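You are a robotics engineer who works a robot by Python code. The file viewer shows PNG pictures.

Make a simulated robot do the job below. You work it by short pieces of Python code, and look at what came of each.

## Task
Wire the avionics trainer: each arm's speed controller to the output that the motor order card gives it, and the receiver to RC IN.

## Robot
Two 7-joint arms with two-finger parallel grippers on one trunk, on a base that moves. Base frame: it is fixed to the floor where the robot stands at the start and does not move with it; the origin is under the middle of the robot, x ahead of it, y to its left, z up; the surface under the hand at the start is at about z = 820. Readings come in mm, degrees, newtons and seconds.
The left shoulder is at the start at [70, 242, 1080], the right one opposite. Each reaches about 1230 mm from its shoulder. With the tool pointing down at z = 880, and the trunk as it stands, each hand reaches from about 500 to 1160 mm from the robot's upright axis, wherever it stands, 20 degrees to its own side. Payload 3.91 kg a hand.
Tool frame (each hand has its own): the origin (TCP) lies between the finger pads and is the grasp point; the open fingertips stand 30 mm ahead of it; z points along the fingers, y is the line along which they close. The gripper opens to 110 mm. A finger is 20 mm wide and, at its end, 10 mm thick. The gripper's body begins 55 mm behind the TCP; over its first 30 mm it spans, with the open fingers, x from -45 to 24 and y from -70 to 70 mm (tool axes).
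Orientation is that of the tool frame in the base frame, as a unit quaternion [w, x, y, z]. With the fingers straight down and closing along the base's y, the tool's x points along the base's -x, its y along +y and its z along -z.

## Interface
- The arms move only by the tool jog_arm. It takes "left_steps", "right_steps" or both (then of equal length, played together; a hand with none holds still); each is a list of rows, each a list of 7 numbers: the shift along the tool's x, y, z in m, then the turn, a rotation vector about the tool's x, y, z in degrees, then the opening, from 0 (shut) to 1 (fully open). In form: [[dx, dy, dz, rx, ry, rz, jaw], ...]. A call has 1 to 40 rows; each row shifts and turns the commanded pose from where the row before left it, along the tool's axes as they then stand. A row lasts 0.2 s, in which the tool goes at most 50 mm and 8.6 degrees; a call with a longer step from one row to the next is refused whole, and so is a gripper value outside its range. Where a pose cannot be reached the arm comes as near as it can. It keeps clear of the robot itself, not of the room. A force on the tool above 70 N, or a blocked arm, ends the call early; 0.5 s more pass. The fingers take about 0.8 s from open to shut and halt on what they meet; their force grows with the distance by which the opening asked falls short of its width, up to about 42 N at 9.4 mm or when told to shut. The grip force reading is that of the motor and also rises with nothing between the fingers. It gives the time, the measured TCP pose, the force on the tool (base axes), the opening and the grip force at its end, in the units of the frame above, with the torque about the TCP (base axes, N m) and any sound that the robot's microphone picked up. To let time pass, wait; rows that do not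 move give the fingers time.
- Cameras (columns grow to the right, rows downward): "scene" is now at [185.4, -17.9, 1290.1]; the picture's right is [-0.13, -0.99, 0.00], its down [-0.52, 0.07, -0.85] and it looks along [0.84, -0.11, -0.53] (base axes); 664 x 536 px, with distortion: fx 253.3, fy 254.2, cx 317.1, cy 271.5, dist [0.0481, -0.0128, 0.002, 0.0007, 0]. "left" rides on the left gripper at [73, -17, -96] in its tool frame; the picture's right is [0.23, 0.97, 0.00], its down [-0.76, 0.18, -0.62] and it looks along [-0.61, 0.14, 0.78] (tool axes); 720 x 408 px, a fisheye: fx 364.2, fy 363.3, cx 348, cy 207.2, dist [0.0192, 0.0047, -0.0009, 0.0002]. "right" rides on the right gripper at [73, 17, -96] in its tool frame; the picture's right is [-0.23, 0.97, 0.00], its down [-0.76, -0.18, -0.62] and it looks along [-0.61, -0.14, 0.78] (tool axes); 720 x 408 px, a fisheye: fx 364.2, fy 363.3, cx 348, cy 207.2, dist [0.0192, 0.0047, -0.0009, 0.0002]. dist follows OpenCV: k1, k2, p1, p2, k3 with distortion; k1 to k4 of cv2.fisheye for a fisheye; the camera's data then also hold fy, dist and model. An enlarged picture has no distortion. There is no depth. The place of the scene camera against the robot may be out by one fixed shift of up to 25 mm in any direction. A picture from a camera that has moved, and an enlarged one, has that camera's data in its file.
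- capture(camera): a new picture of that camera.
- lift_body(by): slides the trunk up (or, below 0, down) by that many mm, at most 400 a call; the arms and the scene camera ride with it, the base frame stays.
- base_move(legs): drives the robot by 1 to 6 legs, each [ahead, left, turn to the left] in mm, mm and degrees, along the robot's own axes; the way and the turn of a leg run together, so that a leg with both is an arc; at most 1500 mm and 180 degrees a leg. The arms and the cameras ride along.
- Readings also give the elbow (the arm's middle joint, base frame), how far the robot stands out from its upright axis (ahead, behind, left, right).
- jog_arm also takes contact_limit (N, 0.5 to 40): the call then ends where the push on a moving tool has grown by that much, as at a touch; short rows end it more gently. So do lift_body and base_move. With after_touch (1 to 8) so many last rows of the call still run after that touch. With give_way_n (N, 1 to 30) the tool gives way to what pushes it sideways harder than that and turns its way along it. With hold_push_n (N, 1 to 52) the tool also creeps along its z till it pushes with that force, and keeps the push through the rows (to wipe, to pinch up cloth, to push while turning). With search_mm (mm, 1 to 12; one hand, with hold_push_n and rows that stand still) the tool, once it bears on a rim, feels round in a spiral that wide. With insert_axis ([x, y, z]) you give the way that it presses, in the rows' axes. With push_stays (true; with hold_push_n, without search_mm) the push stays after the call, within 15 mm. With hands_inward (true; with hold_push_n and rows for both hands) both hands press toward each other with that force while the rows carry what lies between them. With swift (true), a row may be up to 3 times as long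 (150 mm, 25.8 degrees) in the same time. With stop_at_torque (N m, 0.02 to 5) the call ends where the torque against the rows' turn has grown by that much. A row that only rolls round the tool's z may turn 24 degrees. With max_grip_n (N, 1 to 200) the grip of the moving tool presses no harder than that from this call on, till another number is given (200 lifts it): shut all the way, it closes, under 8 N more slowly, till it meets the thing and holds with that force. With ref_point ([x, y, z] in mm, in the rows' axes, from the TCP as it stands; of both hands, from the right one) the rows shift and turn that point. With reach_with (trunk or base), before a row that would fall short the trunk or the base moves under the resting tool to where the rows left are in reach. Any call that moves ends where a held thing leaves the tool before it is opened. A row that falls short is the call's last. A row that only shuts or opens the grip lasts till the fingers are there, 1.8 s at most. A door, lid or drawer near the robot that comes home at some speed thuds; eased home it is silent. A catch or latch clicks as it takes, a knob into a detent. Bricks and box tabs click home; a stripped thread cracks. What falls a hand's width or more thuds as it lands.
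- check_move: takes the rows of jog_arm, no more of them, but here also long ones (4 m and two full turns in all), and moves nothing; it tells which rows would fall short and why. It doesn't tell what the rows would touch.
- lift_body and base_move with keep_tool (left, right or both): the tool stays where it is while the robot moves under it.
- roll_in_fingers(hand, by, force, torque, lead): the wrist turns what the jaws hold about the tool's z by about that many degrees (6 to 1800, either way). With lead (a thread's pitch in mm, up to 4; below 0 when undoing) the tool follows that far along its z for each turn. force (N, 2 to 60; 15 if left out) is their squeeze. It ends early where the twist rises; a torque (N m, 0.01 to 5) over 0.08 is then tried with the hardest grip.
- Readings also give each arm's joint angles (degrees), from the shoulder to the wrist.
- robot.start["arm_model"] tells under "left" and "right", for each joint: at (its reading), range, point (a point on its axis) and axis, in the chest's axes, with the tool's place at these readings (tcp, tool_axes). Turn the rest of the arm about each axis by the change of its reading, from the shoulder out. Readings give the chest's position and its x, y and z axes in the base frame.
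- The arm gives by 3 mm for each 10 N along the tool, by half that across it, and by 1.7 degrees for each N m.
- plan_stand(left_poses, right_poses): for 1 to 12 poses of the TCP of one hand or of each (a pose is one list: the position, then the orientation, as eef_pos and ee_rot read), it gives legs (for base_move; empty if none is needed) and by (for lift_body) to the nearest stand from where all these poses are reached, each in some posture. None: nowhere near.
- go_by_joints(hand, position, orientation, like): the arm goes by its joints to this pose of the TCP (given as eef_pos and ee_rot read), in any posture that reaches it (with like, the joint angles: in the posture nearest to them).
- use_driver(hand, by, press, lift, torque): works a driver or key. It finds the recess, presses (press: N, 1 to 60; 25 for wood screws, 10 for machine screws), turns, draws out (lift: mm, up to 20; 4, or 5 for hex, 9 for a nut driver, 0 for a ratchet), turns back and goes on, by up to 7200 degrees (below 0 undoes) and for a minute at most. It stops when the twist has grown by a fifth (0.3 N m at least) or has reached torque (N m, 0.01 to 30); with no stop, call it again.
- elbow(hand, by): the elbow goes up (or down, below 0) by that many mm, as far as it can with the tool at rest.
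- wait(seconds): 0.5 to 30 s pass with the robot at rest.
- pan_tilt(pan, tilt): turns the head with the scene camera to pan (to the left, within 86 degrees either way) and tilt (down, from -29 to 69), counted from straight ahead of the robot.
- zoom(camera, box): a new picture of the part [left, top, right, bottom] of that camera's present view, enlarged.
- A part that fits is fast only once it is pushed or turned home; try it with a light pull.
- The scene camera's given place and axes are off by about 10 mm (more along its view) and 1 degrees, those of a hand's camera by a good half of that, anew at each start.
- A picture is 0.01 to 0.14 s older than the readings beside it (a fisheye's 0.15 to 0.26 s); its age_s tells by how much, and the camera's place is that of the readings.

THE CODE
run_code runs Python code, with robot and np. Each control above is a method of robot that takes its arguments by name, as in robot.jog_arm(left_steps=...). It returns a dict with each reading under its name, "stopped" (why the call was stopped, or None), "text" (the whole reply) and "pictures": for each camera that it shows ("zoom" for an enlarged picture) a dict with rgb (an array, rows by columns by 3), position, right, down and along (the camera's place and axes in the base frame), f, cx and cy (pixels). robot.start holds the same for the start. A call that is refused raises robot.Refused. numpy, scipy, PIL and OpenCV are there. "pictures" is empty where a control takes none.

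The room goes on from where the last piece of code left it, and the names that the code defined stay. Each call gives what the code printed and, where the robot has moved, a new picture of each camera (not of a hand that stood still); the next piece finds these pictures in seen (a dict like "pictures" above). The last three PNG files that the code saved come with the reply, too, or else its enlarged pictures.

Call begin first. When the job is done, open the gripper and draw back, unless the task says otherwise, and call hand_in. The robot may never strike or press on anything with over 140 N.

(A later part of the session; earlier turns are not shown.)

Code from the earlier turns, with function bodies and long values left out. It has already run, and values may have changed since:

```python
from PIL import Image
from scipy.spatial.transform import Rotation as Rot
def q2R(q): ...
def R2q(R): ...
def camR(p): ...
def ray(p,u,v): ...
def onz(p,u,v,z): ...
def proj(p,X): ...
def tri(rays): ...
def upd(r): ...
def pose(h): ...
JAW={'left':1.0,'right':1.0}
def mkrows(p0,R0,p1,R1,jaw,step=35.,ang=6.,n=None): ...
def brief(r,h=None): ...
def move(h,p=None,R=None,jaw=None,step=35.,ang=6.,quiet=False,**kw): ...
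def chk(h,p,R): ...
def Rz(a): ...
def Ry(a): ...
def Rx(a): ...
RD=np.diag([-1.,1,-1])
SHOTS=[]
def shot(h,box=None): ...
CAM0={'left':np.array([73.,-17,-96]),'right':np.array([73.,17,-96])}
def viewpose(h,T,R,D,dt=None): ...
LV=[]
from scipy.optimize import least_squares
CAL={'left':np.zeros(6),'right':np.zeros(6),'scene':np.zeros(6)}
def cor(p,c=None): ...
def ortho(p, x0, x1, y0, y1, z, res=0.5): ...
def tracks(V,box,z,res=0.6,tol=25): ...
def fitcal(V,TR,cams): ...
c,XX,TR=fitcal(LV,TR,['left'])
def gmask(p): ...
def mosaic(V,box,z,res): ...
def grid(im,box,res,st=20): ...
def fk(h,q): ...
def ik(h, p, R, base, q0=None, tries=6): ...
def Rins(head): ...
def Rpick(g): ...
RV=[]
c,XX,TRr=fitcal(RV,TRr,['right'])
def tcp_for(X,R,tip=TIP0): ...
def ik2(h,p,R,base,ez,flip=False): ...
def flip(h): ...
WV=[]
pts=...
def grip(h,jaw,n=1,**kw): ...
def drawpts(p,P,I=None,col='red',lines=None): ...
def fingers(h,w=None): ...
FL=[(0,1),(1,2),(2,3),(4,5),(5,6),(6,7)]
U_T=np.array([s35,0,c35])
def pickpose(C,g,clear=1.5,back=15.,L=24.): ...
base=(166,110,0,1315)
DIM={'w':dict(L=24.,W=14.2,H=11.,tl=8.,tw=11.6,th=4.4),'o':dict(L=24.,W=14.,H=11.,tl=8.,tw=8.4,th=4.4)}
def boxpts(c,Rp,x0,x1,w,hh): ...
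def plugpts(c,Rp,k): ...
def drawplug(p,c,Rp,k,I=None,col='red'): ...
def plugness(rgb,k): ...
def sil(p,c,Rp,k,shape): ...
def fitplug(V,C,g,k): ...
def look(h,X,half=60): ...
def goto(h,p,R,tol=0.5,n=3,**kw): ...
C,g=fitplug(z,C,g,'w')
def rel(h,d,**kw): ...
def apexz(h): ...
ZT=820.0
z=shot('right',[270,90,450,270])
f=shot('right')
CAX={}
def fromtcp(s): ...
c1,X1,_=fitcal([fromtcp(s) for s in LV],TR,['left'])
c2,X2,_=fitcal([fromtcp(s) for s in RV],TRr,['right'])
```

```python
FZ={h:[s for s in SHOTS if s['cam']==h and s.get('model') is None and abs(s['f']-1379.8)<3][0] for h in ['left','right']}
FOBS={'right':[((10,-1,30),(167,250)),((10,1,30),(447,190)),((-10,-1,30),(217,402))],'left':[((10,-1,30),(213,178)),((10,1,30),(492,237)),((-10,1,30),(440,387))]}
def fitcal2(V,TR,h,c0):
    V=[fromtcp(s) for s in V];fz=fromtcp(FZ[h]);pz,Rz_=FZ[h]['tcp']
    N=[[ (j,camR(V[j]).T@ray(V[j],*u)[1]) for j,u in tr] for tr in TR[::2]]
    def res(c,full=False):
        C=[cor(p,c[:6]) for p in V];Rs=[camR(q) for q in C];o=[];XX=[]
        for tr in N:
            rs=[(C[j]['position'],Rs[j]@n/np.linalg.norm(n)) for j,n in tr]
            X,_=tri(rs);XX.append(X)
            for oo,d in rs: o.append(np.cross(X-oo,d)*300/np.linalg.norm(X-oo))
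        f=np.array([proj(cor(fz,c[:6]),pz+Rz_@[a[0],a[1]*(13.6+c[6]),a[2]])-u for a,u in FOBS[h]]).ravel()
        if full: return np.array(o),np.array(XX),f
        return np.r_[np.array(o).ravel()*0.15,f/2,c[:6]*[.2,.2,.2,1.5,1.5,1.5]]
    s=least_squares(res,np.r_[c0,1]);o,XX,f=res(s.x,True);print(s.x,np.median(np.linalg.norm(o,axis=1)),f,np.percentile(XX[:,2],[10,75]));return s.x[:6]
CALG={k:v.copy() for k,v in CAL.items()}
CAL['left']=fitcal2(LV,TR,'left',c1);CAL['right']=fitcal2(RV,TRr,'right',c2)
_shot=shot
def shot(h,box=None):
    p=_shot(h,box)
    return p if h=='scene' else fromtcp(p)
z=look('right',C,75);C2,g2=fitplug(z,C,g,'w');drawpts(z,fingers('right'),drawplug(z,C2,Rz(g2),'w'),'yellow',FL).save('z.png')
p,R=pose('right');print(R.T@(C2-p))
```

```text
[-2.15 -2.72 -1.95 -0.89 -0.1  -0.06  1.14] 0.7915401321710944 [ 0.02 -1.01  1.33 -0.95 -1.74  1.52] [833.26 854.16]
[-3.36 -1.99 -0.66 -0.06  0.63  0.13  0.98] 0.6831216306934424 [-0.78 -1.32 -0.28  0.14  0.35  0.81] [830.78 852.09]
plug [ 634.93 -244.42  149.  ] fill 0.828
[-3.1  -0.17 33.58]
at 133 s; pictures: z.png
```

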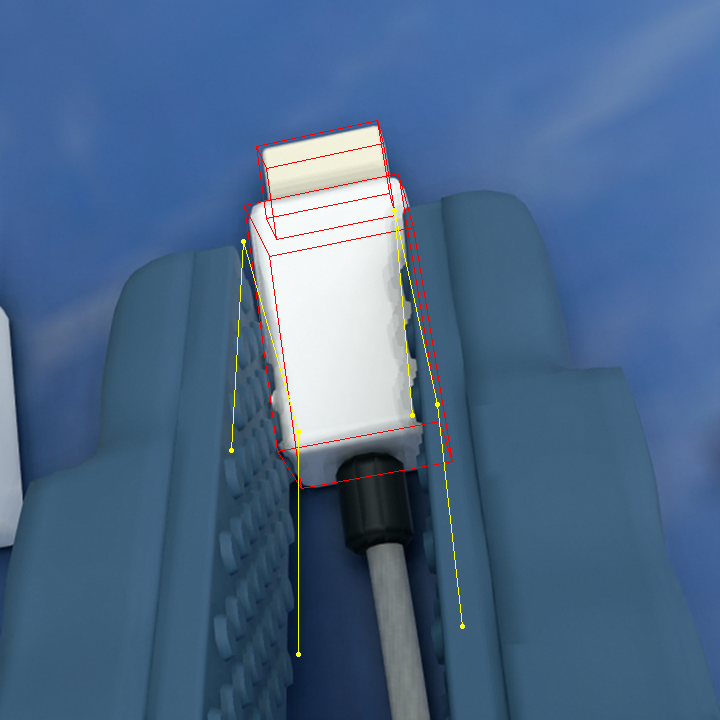

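```python
def lay(h,Cn,gn,lift=15):
    p0,R0=pose(h);rel(h,[0,0,lift],quiet=True)
    p,R=pickpose(Cn,gn,clear=apexz0-ZT)
    goto(h,p+[0,0,lift],R,n=0,step=20,ang=5)
    goto(h,p+[0,0,4],R,n=1)
    r=rel(h,[0,0,-7],step=0.8,contact_limit=2.5);print('apex',apexz(h))
    grip(h,0.25);upd(robot.wait(seconds=0.5))
    rel(h,[0,0,30])
apexz0=apexz('right')
lay('right',[650,-180],188)
z=look('right',[650,-180,826],75);CW1,gW1=fitplug(z,[648,-180],188,'w');drawplug(z,CW1,Rz(gW1),'w').save('z.png')
rel('right',[0,0,100])
```

```text
right pos [ 672.4 -175.2  861.3] F [ 0.7 -0.5 -0.8] T [-0.01 -0.02 -0.01] w 12.9 g 42.5 J [  85.   49. -122.  108.  117.  -93.   45.] elb [ 620. -519. 1254.]
   err [ 0.77  1.76 -1.03] [-0.06  0.44 -0.1 ]
right pos [ 672.2 -178.2  850.7] F [0.6 0.6 0.3] T [-0.01  0.    0.01] w 12.9 g 41.7 J [  84.   49. -123.  108.  116.  -92.   44.] elb [ 616. -515. 1247.]
   err [ 0.57 -1.24 -0.63] [ 0.14 -0.06  0.21]
right pos [ 673.1 -177.4  847.2] F [-1.   0.7 -0.4] T [-0.02 -0.01 -0.03] w 12.9 g 41.7 J [  84.   49. -123.  107.  116.  -92.   44.] elb [ 615. -512. 1247.]
STOPPED stopped in row 7 (right hand): the force on the tool changed by as much as was asked; the commanded pose now lies on the row's line, as far along as the tool got
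   err [0.9 0.8 3.5] [0. 0. 0.]
apex 821.7747316102386
right pos [ 671.4 -179.7  878. ] F [0.  0.4 0.6] T [-0.03 -0.01 -0.02] w 28.0 g 0.0 J [  86.   50. -122.  110.  117.  -94.   46.] elb [ 609. -523. 1262.]
   err [ 0.3 -3.   1.7] [-0.05 -0.   -0.1 ]
plug [ 644.99 -181.41  154.87] fill 0.933
right pos [ 674.6 -178.5  978.3] F [-0.6 -0.5 -1.3] T [-0.02  0.03 -0.05] w 28.0 g 0.2 J [  94.   54. -120.  115.  123. -100.   49.] elb [ 588. -544. 1313.]
   err [3.2 1.2 0.3] [0. 0. 0.]
at 141 s; pictures: scene, right, z.png
```

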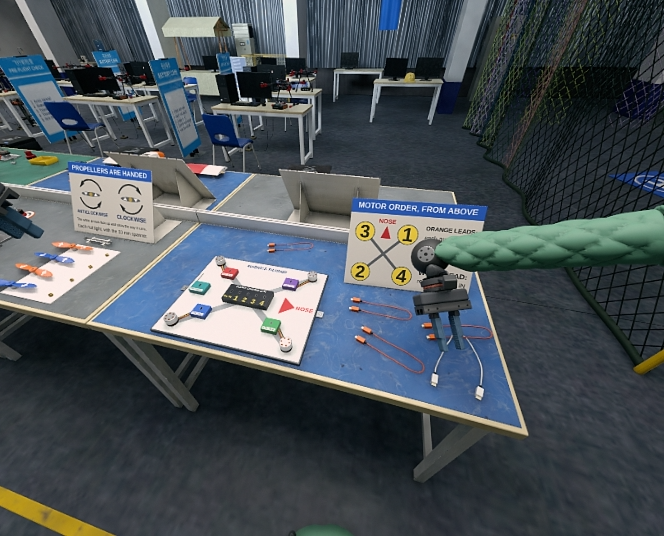

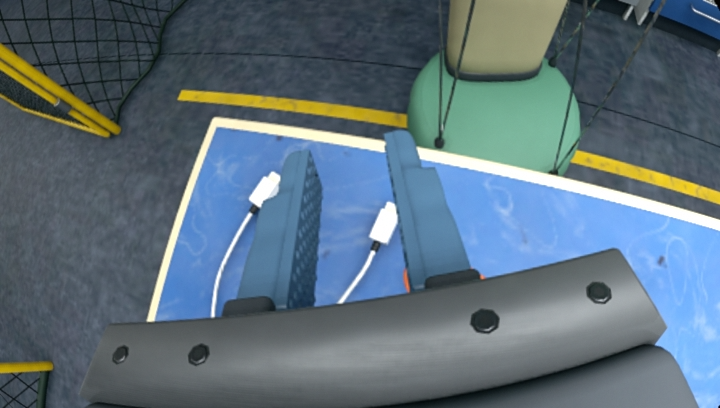

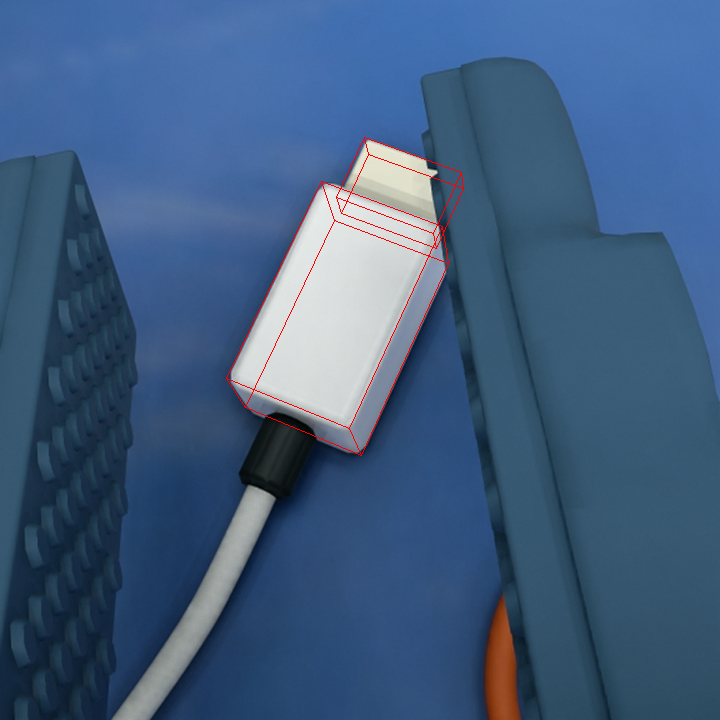

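```python
move('right',[680,-520,1050],Rpick(150))
p,R=pickpose(CW1,gW1)
print([ik2('left',p,R,base,ez,True) for ez in (-220,-120,-20)])
def chkpath(h,WP):
    p0,R0=pose(h);rows=[]
    for p,R in WP:
        rows+=mkrows(p0,R0,np.array(p,float),R,JAW[h],90,15);p0,R0=np.array(p,float),R
    return len(rows),robot.check_move(**{h+'_steps':rows})['text']
print(chkpath('left',[([700,100,1100],Rz(-10)@Ry(30)@RD),(p+[0,0,120],R),(p,R)]))
```

```text
right pos [ 676.4 -519.4 1048.7] F [ 0.4 -0.1 -0.2] T [0.   0.01 0.  ] w 28.0 g 0.1 J [  98.   84. -115.   97.  126. -114.   45.] elb [ 330. -665. 1307.]
   err [-3.6  0.6 -1.3] [-0.   -0.12 -0.08]
[array([  65.,  -10., -101.,   69.,  116., -106.,   60.]), array([  78.,  -15., -118.,   69.,  134.,  -95.,   52.]), array([  90.,  -24., -137.,   69.,  156.,  -85.,   39.])]
(13, 'every row is in reach')
at 144 s; pictures: scene, right
```

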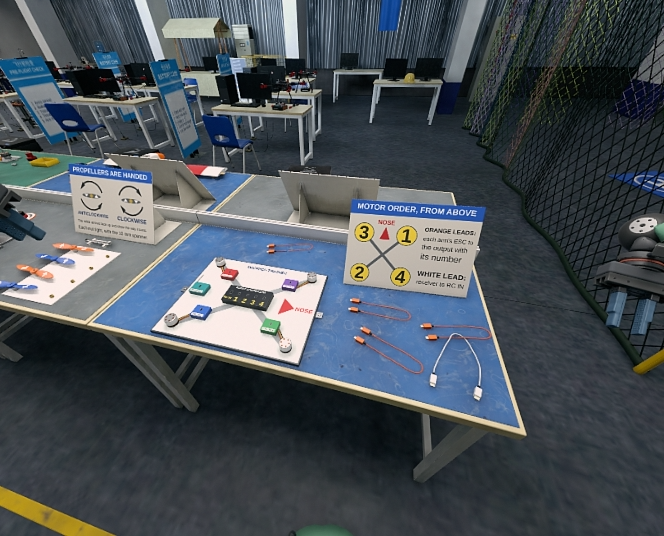

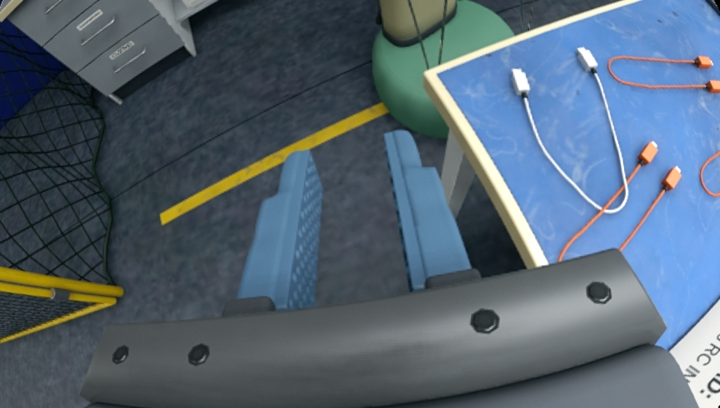

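```python
move('left',[700,100,1100],Rz(-10)@Ry(30)@RD,jaw=0.27)
move('left',p+[0,0,120],R)
goto('left',p+[0,0,25],R,n=1)
z=look('left',CW1,75);C,g=fitplug(z,CW1,gW1,'w');drawplug(z,C,Rz(g),'w').save('z.png')
```

```text
left pos [ 701.8  100.4 1100.1] F [0.8 0.3 0.5] T [ 0.03  0.01 -0.04] w 29.5 g 0.1 J [ 84.  29. -89. 117. 113. -96.  79.] elb [ 725.  584. 1269.]
   err [1.8 0.4 0.1] [-0.03 -0.33 -0.21]
left pos [ 661.5 -190.4  967.4] F [ 0.2 -0.3  0.7] T [ 0.    0.   -0.01] w 29.5 g 0.0 J [  75.   -8.  -98.   79.  126. -106.   67.] elb [ 749.  242. 1165.]
   err [-3.26  0.28  0.5 ] [-0.19  0.32  0.13]
left pos [ 664.9 -191.7  871. ] F [-0.7 -1.  -0.5] T [ 0.    0.02 -0.01] w 29.5 g 0.0 J [  70.  -10. -103.   72.  120. -104.   60.] elb [ 728.  224. 1125.]
   err [ 0.14 -1.02 -0.9 ] [ 0.04 -0.04 -0.31]
plug [ 647.37 -181.53  153.45] fill 0.901
at 154 s; pictures: scene, left, z.png
```

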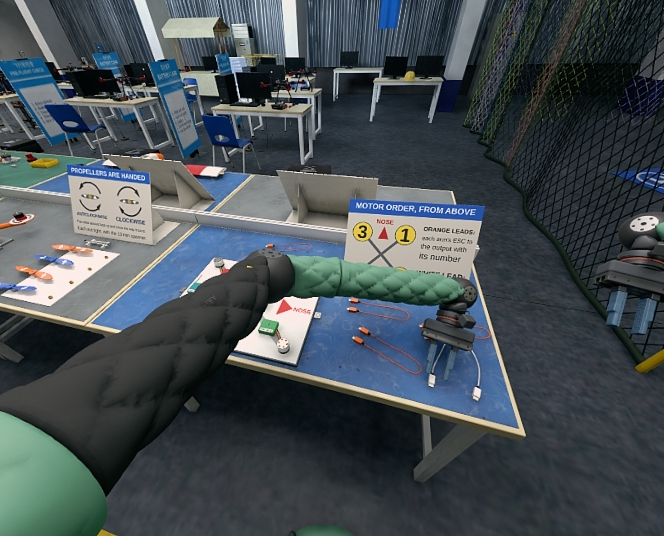

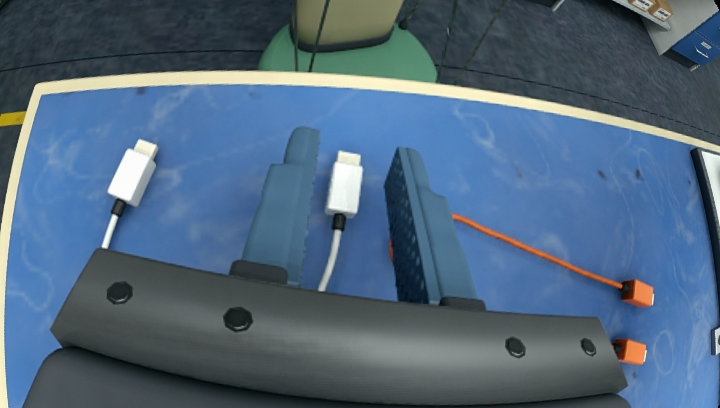

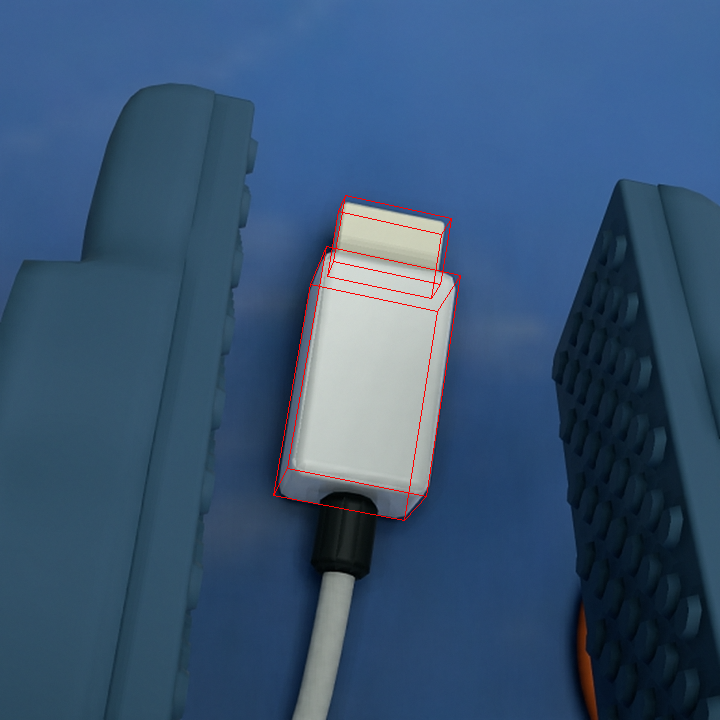

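```python
HELD={}
def pick(h,C,g,k,back=15.):
    global ZT
    ZT=820.0
    p,R=pickpose(C,g,back=back)
    goto(h,p+[0,0,5],R,n=1)
    z=look(h,C,75);C,g=fitplug(z,C,g,k)
    p,R=pickpose(C,g,back=back);goto(h,p+[0,0,3],R,n=0)
    r=rel(h,[0,0,-9],step=0.7,contact_limit=3,quiet=True)
    if not r['stopped']: print('no touch!');return None
    zt=apexz(h);print('touch apex z',zt)
    if abs(zt-820)>3: print('odd height');return None
    ZT=zt
    rel(h,[0,0,0.8],quiet=True)
    for i in range(3):
        z=look(h,C,75);C,g=fitplug(z,C,g,k)
        p,R=pickpose(C,g,clear=1.0,back=back);pp,RR=pose(h)
        e=p-pp;ea=np.degrees(Rot.from_matrix(R@RR.T).magnitude());print('  trim',e,round(ea,2))
        if np.linalg.norm(e[:2])<1.1 and ea<1.5 and abs(e[2])<0.7: break
        move(h,p,R,quiet=True)
    pp,RR=pose(h);before=RR.T@(C-pp)
    grip(h,0.0);r=upd(robot.wait(seconds=0.5));brief(r,h)
    z=look(h,C,75);C2,g2=fitplug(z,C,g,k);pp,RR=pose(h)
    c=RR.T@(C2-pp);print('in hand',before,c,'apex clear',apexz(h)-zt);c[1]=0
    gz=Rz(np.degrees(np.arctan2(RR[1,2],RR[0,2])))
    HELD[h]=dict(c=c,R=RR.T@gz,k=k)
    drawplug(z,pp+RR@c,RR@HELD[h]['R'],k).save(h+'_grip.png')
    ZT=820.0
    return True
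pick('left',C,g,'w')
print(HELD)
```

```text
left pos [ 667.5 -192.5  852.5] F [ 0.1 -0.4  0.2] T [ 0.04 -0.01  0.  ] w 29.5 g 0.0 J [  69.  -11. -104.   70.  119. -104.   58.] elb [ 723.  218. 1115.]
   err [ 0.59 -1.21  0.6 ] [ 0.08 -0.26  0.29]
plug [ 648.2  -181.61  154.28] fill 0.886
left pos [ 668.3 -190.8  849.1] F [-0.5  0.2 -0.1] T [-0.02 -0.04 -0.01] w 29.5 g 0.1 J [  69.  -11. -104.   70.  119. -104.   58.] elb [ 724.  221. 1114.]
   err [ 0.42  0.29 -0.8 ] [ 0.24 -0.29 -0.24]
left pos [ 668.1 -190.8  845. ] F [0.2 0.6 0. ] T [-0.02 -0.04  0.03] w 29.5 g 0.0 J [  68.  -11. -104.   69.  119. -104.   58.] elb [ 722.  220. 1110.]
STOPPED stopped in row 7 (left hand): the force on the tool changed by as much as was asked; the commanded pose now lies on the row's line, as far along as the tool got
   err [-0.2  0.   4.9] [ 0.05 -0.01 -0.15]
touch apex z 819.5530156133278
plug [ 646.18 -180.02  154.62] fill 0.897
  trim [-1.79  2.72 -1.65] 0.7
plug [ 646.92 -178.49  154.25] fill 0.872
  trim [-0.41 -0.38  1.35] 0.41
plug [ 647.35 -179.    154.55] fill 0.911
  trim [ 0.67 -0.28 -1.95] 0.35
left pos [ 665.4 -188.8  845.4] F [-0.1 -1.4  1.6] T [0.01 0.05 0.01] w 12.8 g 42.6 J [  68.  -10. -104.   70.  119. -104.   59.] elb [ 722.  224. 1109.]
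plug [ 645.41 -179.23  153.37] fill 0.746
in hand [-5.06  0.85 28.34] [-4.05  0.06 29.82] apex clear 0.5075995173768888
{'left': {'c': array([-4.05,  0.  , 29.82]), 'R': array([[ 0.57,  0.  ,  0.82],
       [ 0.  , -1.  ,  0.  ],
       [ 0.82, -0.  , -0.57]]), 'k': 'w'}}
at 160 s; pictures: scene, left, left_grip.png
```

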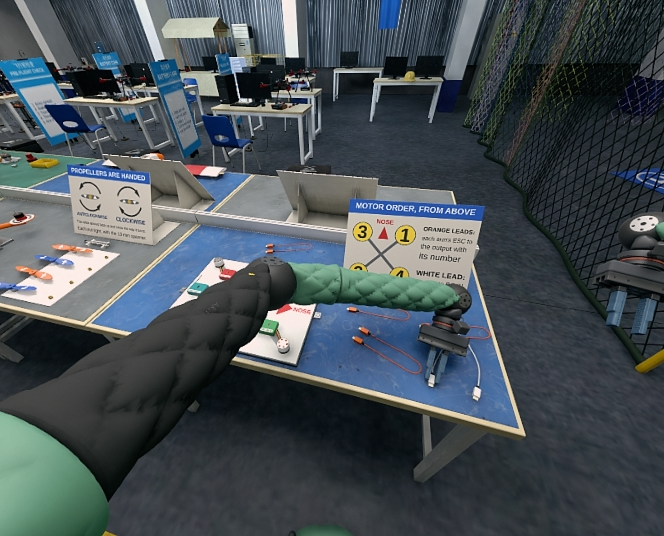

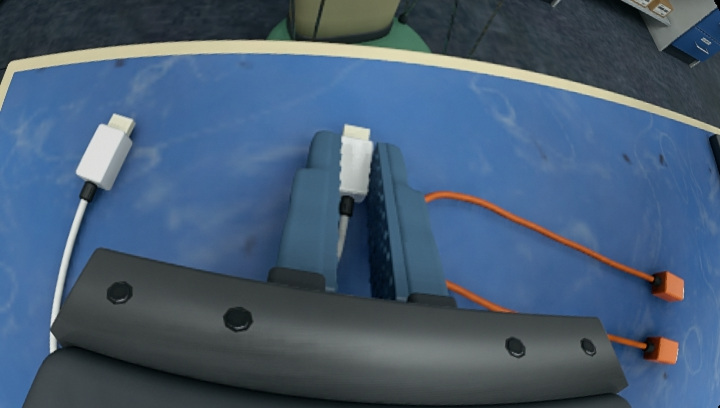

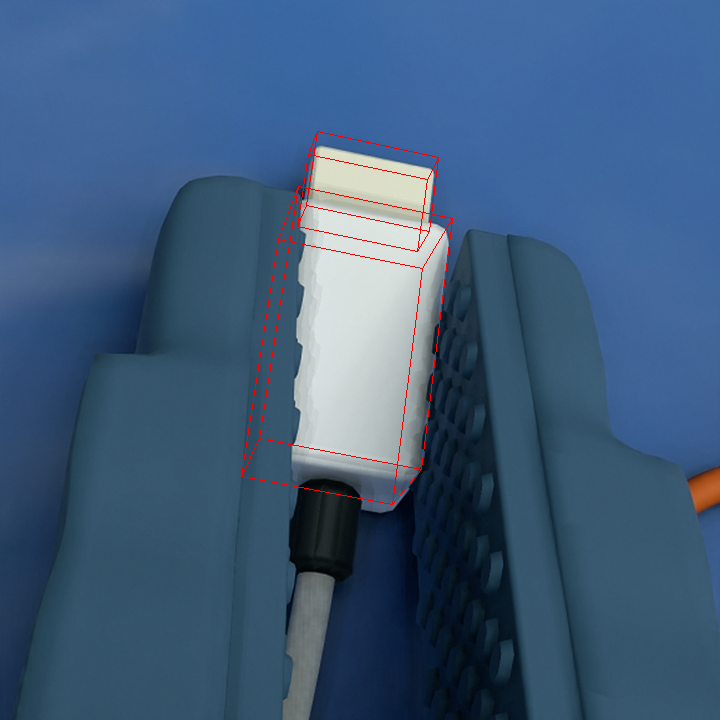

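```python
HELD['left']['c']=np.array([-4.9,0,28.6])
def plugpose(h):
    p,R=pose(h);return p+R@HELD[h]['c'],R@HELD[h]['R']
def toplug(h,C,R): return np.array(C,float)-R@HELD[h]['c']
rel('left',[0,0,25],step=15)
R=Rpick(160);move('left',toplug('left',[680,-85,855],R),R,step=15)
upd(robot.wait(seconds=0.5))
z=look('scene',[640,-230,830],70);Image.fromarray(z['rgb']).save('z.png')
```

```text
left pos [ 665.4 -187.5  870.3] F [ 0.1 -0.6  0.9] T [-0.02  0.02 -0.04] w 12.8 g 41.7 J [  69.  -10. -102.   72.  120. -104.   60.] elb [ 728.  230. 1118.]
   err [ 0.   1.3 -0.1] [-0.02 -0.31 -0.19]
left pos [699.4 -93.6 875.5] F [-0.2  0.  -0.8] T [0.   0.02 0.02] w 12.8 g 42.1 J [  71.    1. -102.   80.  121. -102.   62.] elb [ 747.  332. 1128.]
   err [ 0.03 -1.55  0.08] [0.01 0.16 0.01]
at 163 s; pictures: scene, left, z.png
```

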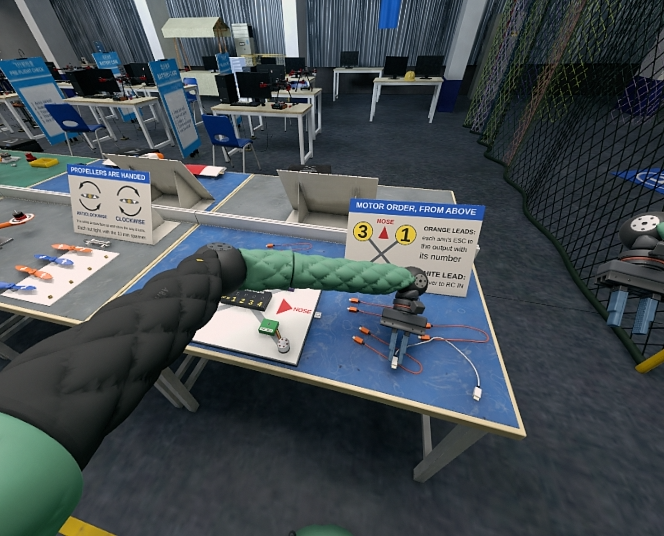

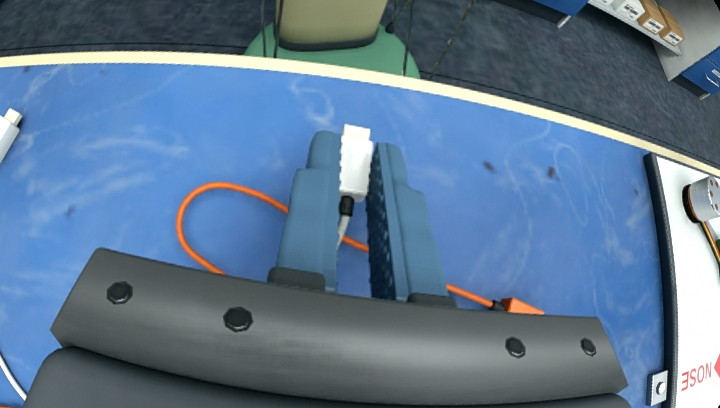

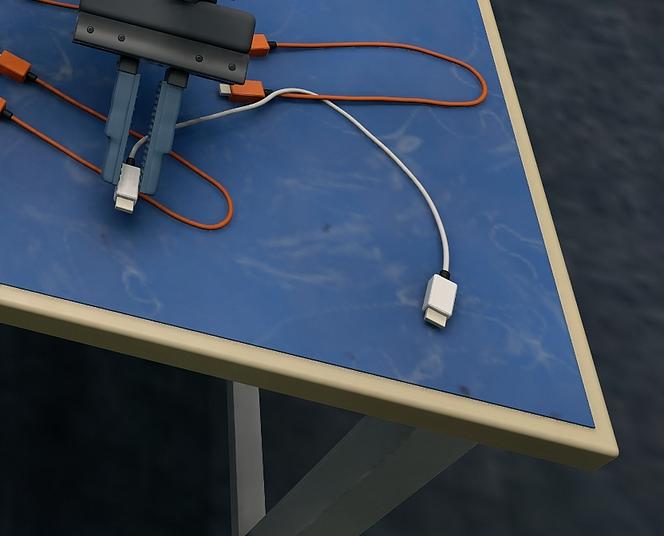

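```python
z=look('scene',[775,-265,825],25);Image.fromarray(z['rgb']).save('z0.png')
C,g=np.array([615,-278,825.5]),146
p,R=pickpose(C,g)
move('right',p+[0,-30,120],R,jaw=0.27)
goto('right',p+[0,0,35],R,n=0)
z=look('right',C,75);C,g=fitplug(z,C,g,'w');drawplug(z,C,Rz(g),'w').save('z.png')
```

```text
right pos [ 634.6 -318.6  966.6] F [ 0.1 -0.2  0.4] T [-0.01  0.02  0.02] w 29.4 g 0.1 J [  87.   79. -114.  115.  129.  -89.   61.] elb [ 376. -653. 1293.]
   err [ 1.49  1.61 -0.3 ] [-0.01  0.12 -0.34]
right pos [ 633.4 -289.2  882. ] F [-0.7 -1.1 -0.3] T [ 0.01  0.01 -0.01] w 29.4 g 0.1 J [  80.   74. -115.  112.  126.  -82.   58.] elb [ 419. -638. 1261.]
   err [0.29 1.01 0.1 ] [0.13 0.02 0.23]
plug [ 614.93 -277.46  146.41] fill 0.94
at 166 s; pictures: scene, right, z0.png, z.png
```

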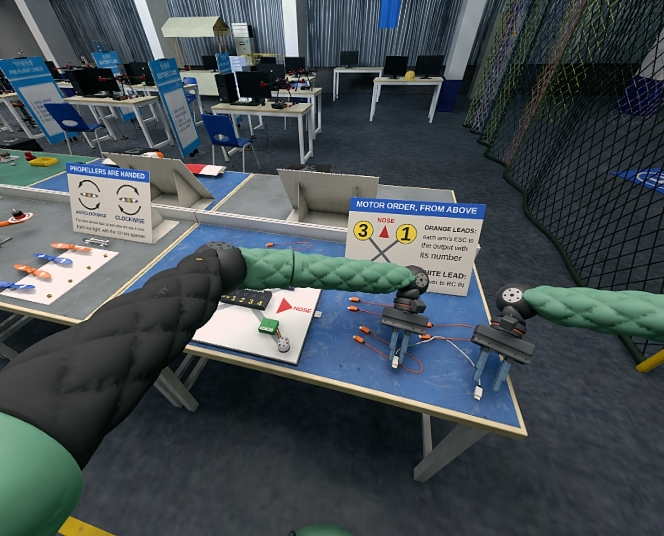

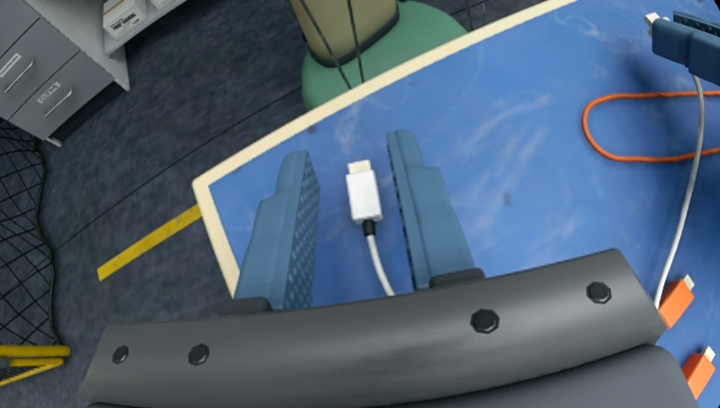

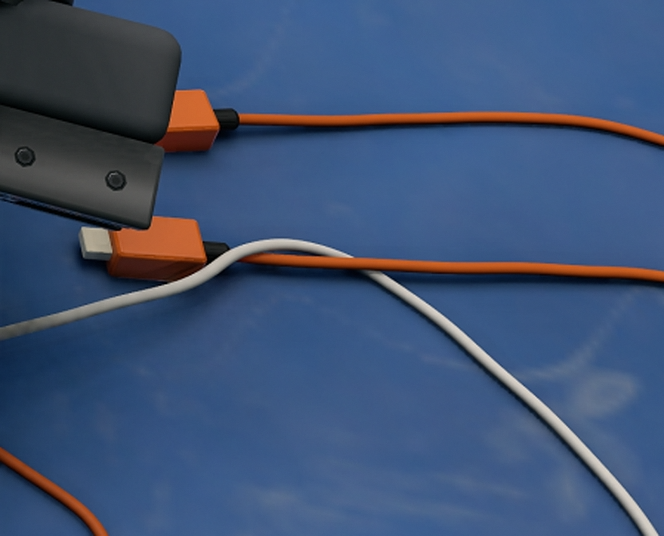

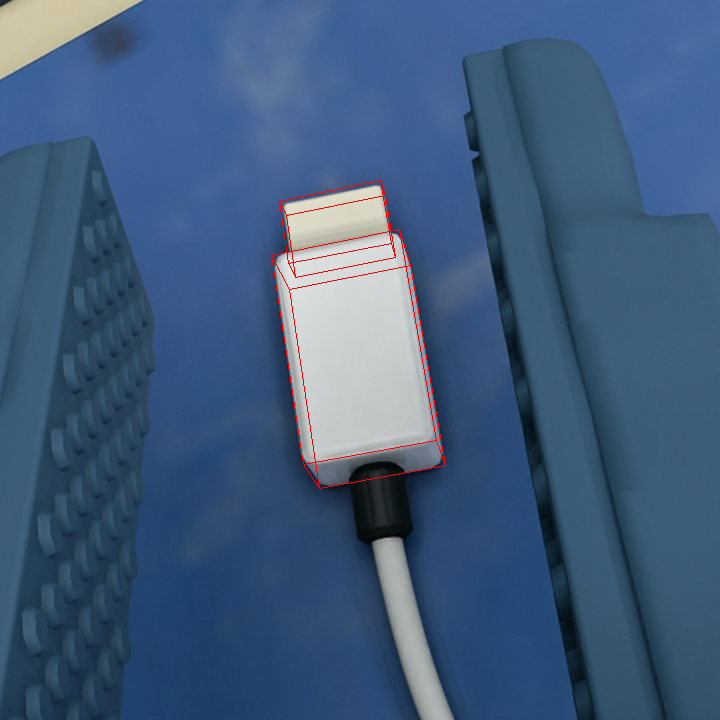

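```python
def pick(h,C,g,k,back=16.):
    global ZT
    ZT=820.0
    p,R=pickpose(C,g,back=back)
    goto(h,p+[0,0,5],R,n=0)
    z=look(h,C,75);C,g=fitplug(z,C,g,k)
    p,R=pickpose(C,g,back=back);move(h,p+[0,0,3],R,quiet=True)
    r=rel(h,[0,0,-9],step=0.7,contact_limit=3,quiet=True)
    if not r['stopped']: print('no touch!');return None
    zt=apexz(h);print('touch apex z',zt)
    if abs(zt-820)>3: print('odd height');return None
    ZT=(zt+820)/2
    rel(h,[0,0,0.8],quiet=True)
    for i in range(4):
        z=look(h,C,75);C,g=fitplug(z,C,g,k)
        p,R=pickpose(C,g,clear=1.2,back=back);pp,RR=pose(h)
        e=p-pp;ea=np.degrees(Rot.from_matrix(R@RR.T).magnitude());print('  trim',e,round(ea,2))
        if (np.linalg.norm(e[:2])<1.2 and ea<2 and abs(e[2])<0.9) or i==3: break
        move(h,pp+0.7*e,R,quiet=True)
    pp,RR=pose(h);c=RR.T@(C-pp)
    grip(h,0.0);r=upd(robot.wait(seconds=0.5));brief(r,h)
    z=look(h,C,75);pp,RR=pose(h)
    print('in hand',c,'front gap',c@U_T+DIM[k]['L']/2-30.3,'apex clear',apexz(h)-ZT);c[1]=0
    gz=Rz(np.degrees(np.arctan2(RR[1,2],RR[0,2])))
    HELD[h]=dict(c=c,R=RR.T@gz,k=k)
    drawplug(z,pp+RR@c,RR@HELD[h]['R'],k).save(h+'_grip.png')
    ZT=820.0
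    return True
def move2(pl,Rl,pr,Rr,step=20.,ang=5.,**kw):
    a=pose('left');b=pose('right')
    n=max(len(mkrows(*a,np.array(pl,float),Rl,0,step,ang)),len(mkrows(*b,np.array(pr,float),Rr,0,step,ang)))
    L=mkrows(*a,np.array(pl,float),Rl,JAW['left'],n=n);Rr_=mkrows(*b,np.array(pr,float),Rr,JAW['right'],n=n)
    for i in range(0,n,40):
        t=robot.check_move(left_steps=L[i:i+40],right_steps=Rr_[i:i+40])['text']
        if 'every row' not in t: print('NOT RUN',t);return None
        r=upd(robot.jog_arm(left_steps=L[i:i+40],right_steps=Rr_[i:i+40],**kw))
        if r['stopped']: break
    brief(r);return r
def rel2(d,**kw):
    a=pose('left');b=pose('right');return move2(a[0]+d,a[1],b[0]+d,b[1],**kw)
if pick('right',C,g,'w'):
    rel('right',[0,0,10]);rel2(np.array([0,80,0.]),step=10)
    z=look('scene',[720,-180,830],60);Image.fromarray(z['rgb']).save('z.png')
```

```text
right pos [ 633.4 -290.6  852.5] F [-0.2  0.  -0.5] T [-0.01 -0.03 -0.01] w 29.4 g 0.0 J [  81.   72. -119.  110.  126.  -79.   56.] elb [ 438. -636. 1255.]
   err [-0.55 -0.51  0.6 ] [-0.12 -0.28 -0.49]
plug [ 614.19 -277.23  146.05] fill 0.945
right pos [ 634.  -291.3  845.2] F [ 0.   0.  -0.6] T [-0.02 -0.03  0.  ] w 29.4 g 0.1 J [  80.   72. -118.  109.  126.  -80.   56.] elb [ 438. -633. 1251.]
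STOPPED stopped in row 9 (right hand): the force on the tool changed by as much as was asked; the commanded pose now lies on the row's line, as far along as the tool got
   err [ 0.1 -0.1  4.7] [-0.05  0.02 -0.1 ]
touch apex z 819.8173451284979
plug [ 613.44 -277.01  146.26] fill 0.945
  trim [ 0.14  0.51 -0.19] 0.13
right pos [ 632.4 -290.1  847.1] F [-0.3  0.   0.2] T [ 0.04 -0.02 -0.03] w 12.8 g 41.9 J [  80.   72. -118.  109.  126.  -80.   56.] elb [ 438. -633. 1251.]
in hand [-4.22  0.54 31.06] front gap 4.52010599002617 apex clear 1.8457923806954568
right pos [ 631.8 -290.7  857.6] F [-0.5 -1.3  0. ] T [ 0.    0.03 -0.03] w 12.8 g 42.1 J [  81.   72. -118.  110.  126.  -80.   56.] elb [ 434. -636. 1255.]
   err [-0.6 -0.6  0.5] [-0.03 -0.1  -0.02]
left pos [701.7 -14.6 875. ] F [ 0.2 -0.3 -1.1] T [ 0.   -0.03 -0.02] w 12.8 g 42.5 J [  72.    9. -102.   89.  120. -102.   62.] elb [ 748.  410. 1130.]
right pos [ 633.6 -211.2  857.6] F [-0.7  0.2 -0.1] T [0.02 0.   0.01] w 12.8 g 42.2 J [  80.   67. -117.  114.  127.  -74.   63.] elb [ 480. -613. 1241.]
at 175 s; pictures: scene, right, left, right_grip.png, z.png
```

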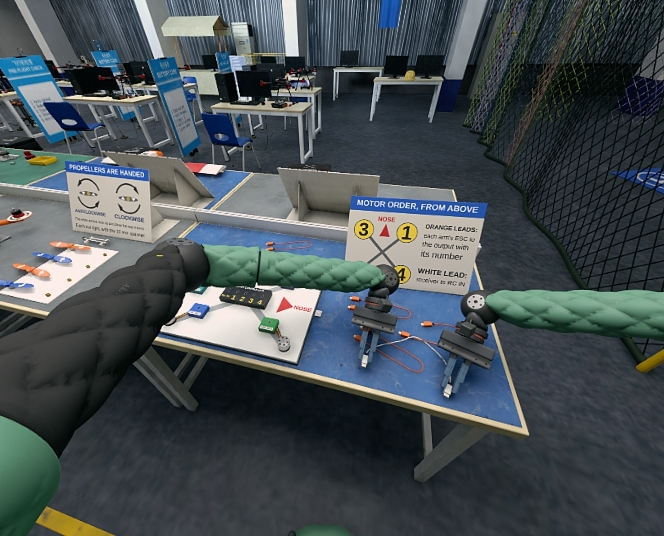

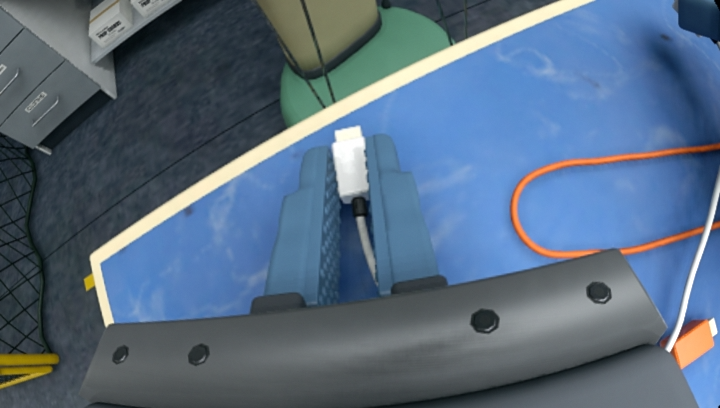

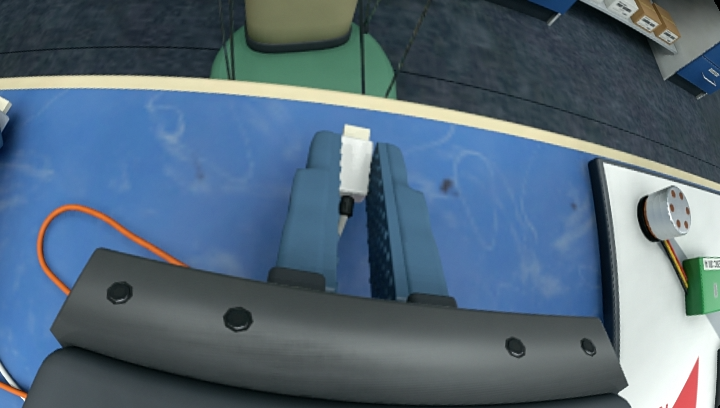

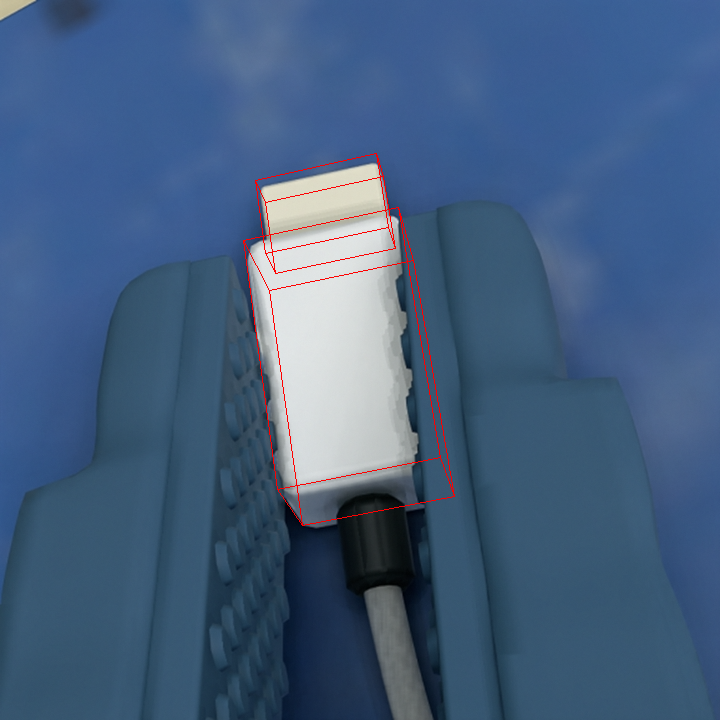

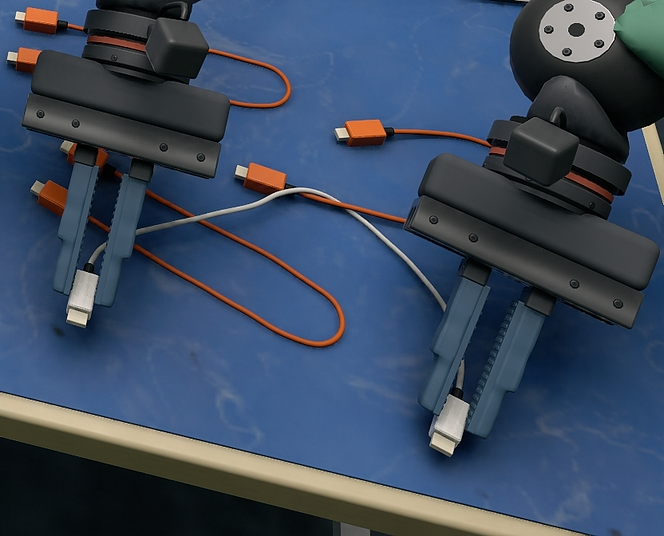

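```python
def lay(h,Cn,gn,lift=15,up=40,jaw=0.25):
    R=Rpick(gn);zc=820+DIM[HELD[h]['k']]['H']/2
    p=toplug(h,[Cn[0],Cn[1],zc],R)
    goto(h,p+[0,0,lift],R,n=0,step=20,ang=5)
    move(h,p+[0,0,4],R,quiet=True)
    r=rel(h,[0,0,-7],step=0.8,contact_limit=2.5,quiet=True);print('apex',apexz(h))
    grip(h,jaw);upd(robot.wait(seconds=0.5))
    rel(h,[0,0,up])
lay('right',[630,-205],150,up=120)
R=Rz(-30)@Ry(10)@RD
move('right',viewpose('right',[760,-185,825],R,260)+[0,-60,0],R,jaw=0.5)
z=look('right',[760,-175,825],80);Image.fromarray(z['rgb']).save('z.png')
box=(580,960,-420,60);grid(ortho(cor(shot('right')),*box,823,0.5)[0],box,0.5).save('map.png')
```

```text
right pos [ 651.  -215.8  861.4] F [-0.5  0.6 -0.8] T [-0.01  0.    0.  ] w 12.8 g 42.0 J [  80.   65. -116.  112.  127.  -78.   61.] elb [ 490. -606. 1242.]
   err [ 1.06  0.71 -0.38] [0.15 0.05 0.15]
right pos [ 649.  -216.4  847.2] F [-0.8  0.4  0.1] T [ 0.   -0.01  0.  ] w 12.8 g 42.2 J [  80.   65. -118.  111.  127.  -77.   60.] elb [ 497. -604. 1241.]
STOPPED stopped in row 8 (right hand): the force on the tool changed by as much as was asked; the commanded pose now lies on the row's line, as far along as the tool got
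   err [-0.5  0.5  3.1] [-0.05  0.01  0.15]
apex 821.8127381060666
right pos [ 647.5 -216.   967.8] F [ 0.6 -0.3  0.5] T [-0.04 -0.01  0.  ] w 27.9 g 0.0 J [  88.   70. -114.  118.  130.  -83.   67.] elb [ 462. -624. 1282.]
   err [-0.9  1.3  1. ] [-0.56 -0.49 -0.06]
right pos [ 769.6 -246.8  972. ] F [0.  0.  0.1] T [-0.02  0.02  0.01] w 54.7 g 0.2 J [  95.   68. -113.  120.   92.  -74.   81.] elb [ 474. -620. 1317.]
   err [ 1.22 -1.43 -0.5 ] [ 0.32  0.13 -0.04]
at 183 s; pictures: scene, right, z.png, map.png
```

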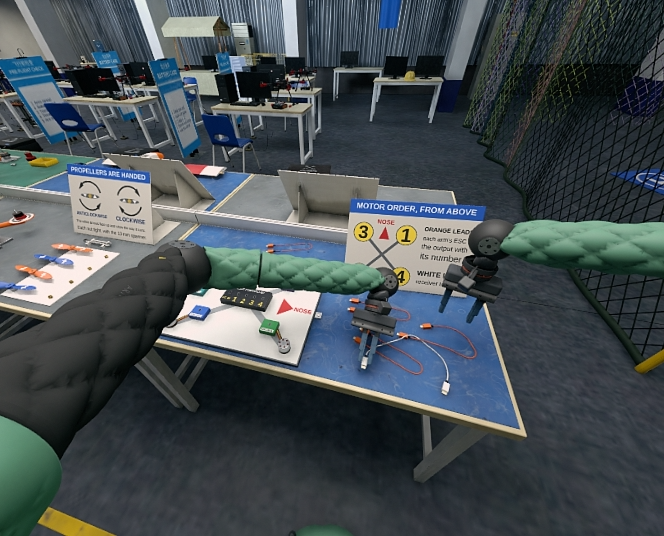

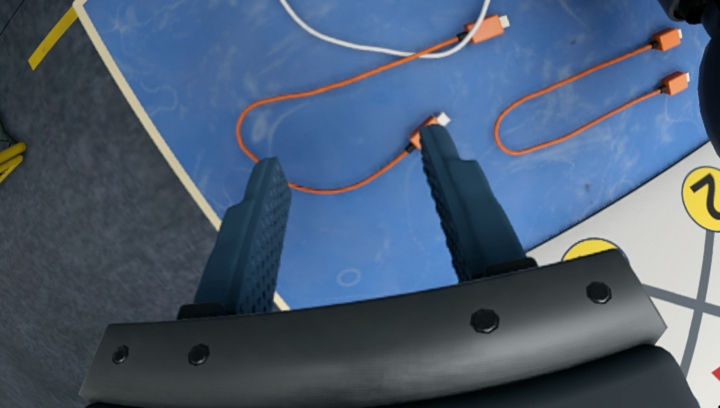

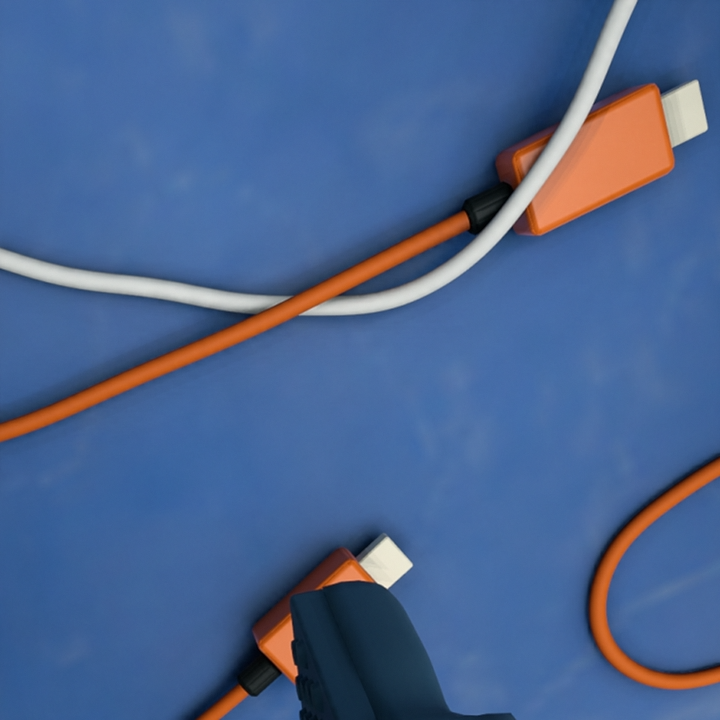

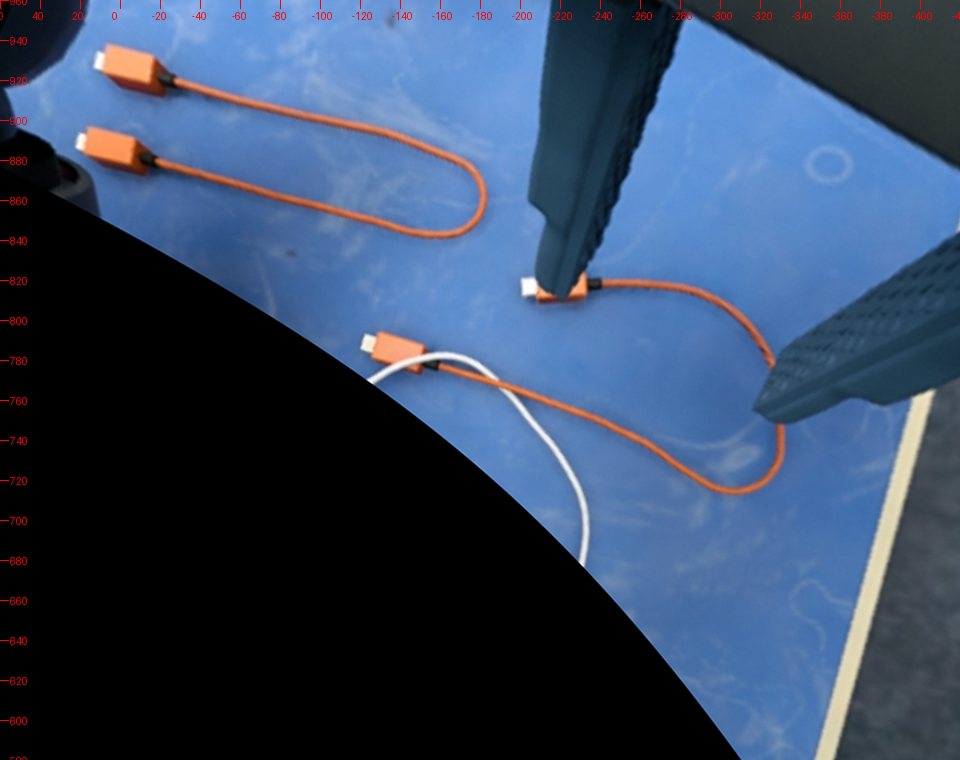

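```python
Rv=Rz(66)@RD
G=np.array([748.5,-249,820])
move('right',G+[0,0,130],Rv,jaw=0.15)
goto('right',G+[0,0,48],Rv,n=1)
z=look('right',G,75);drawpts(z,[G+[0,0,1.5]]+[np.r_[f[:2],821.5] for f in fingers('right')[[1,2,5,6]]]).save('z.png')
```

```text
right pos [ 747.8 -248.7  949.1] F [ 0.6 -0.3 -0.4] T [-0.02 -0.02  0.01] w 16.7 g 0.1 J [  92.   70. -114.  126.   76.  -71.   -7.] elb [ 463. -628. 1314.]
   err [-0.7  0.3 -0.9] [-0.16  0.03 -0.08]
right pos [ 749.1 -250.4  868.3] F [1.  0.2 0. ] T [-0.02 -0.03  0.  ] w 16.7 g 0.0 J [  85.   67. -116.  122.   71.  -65.   -7.] elb [ 479. -616. 1280.]
   err [ 0.6 -1.4  0.3] [0.29 0.19 0.43]
at 189 s; pictures: scene, right, z.png
```

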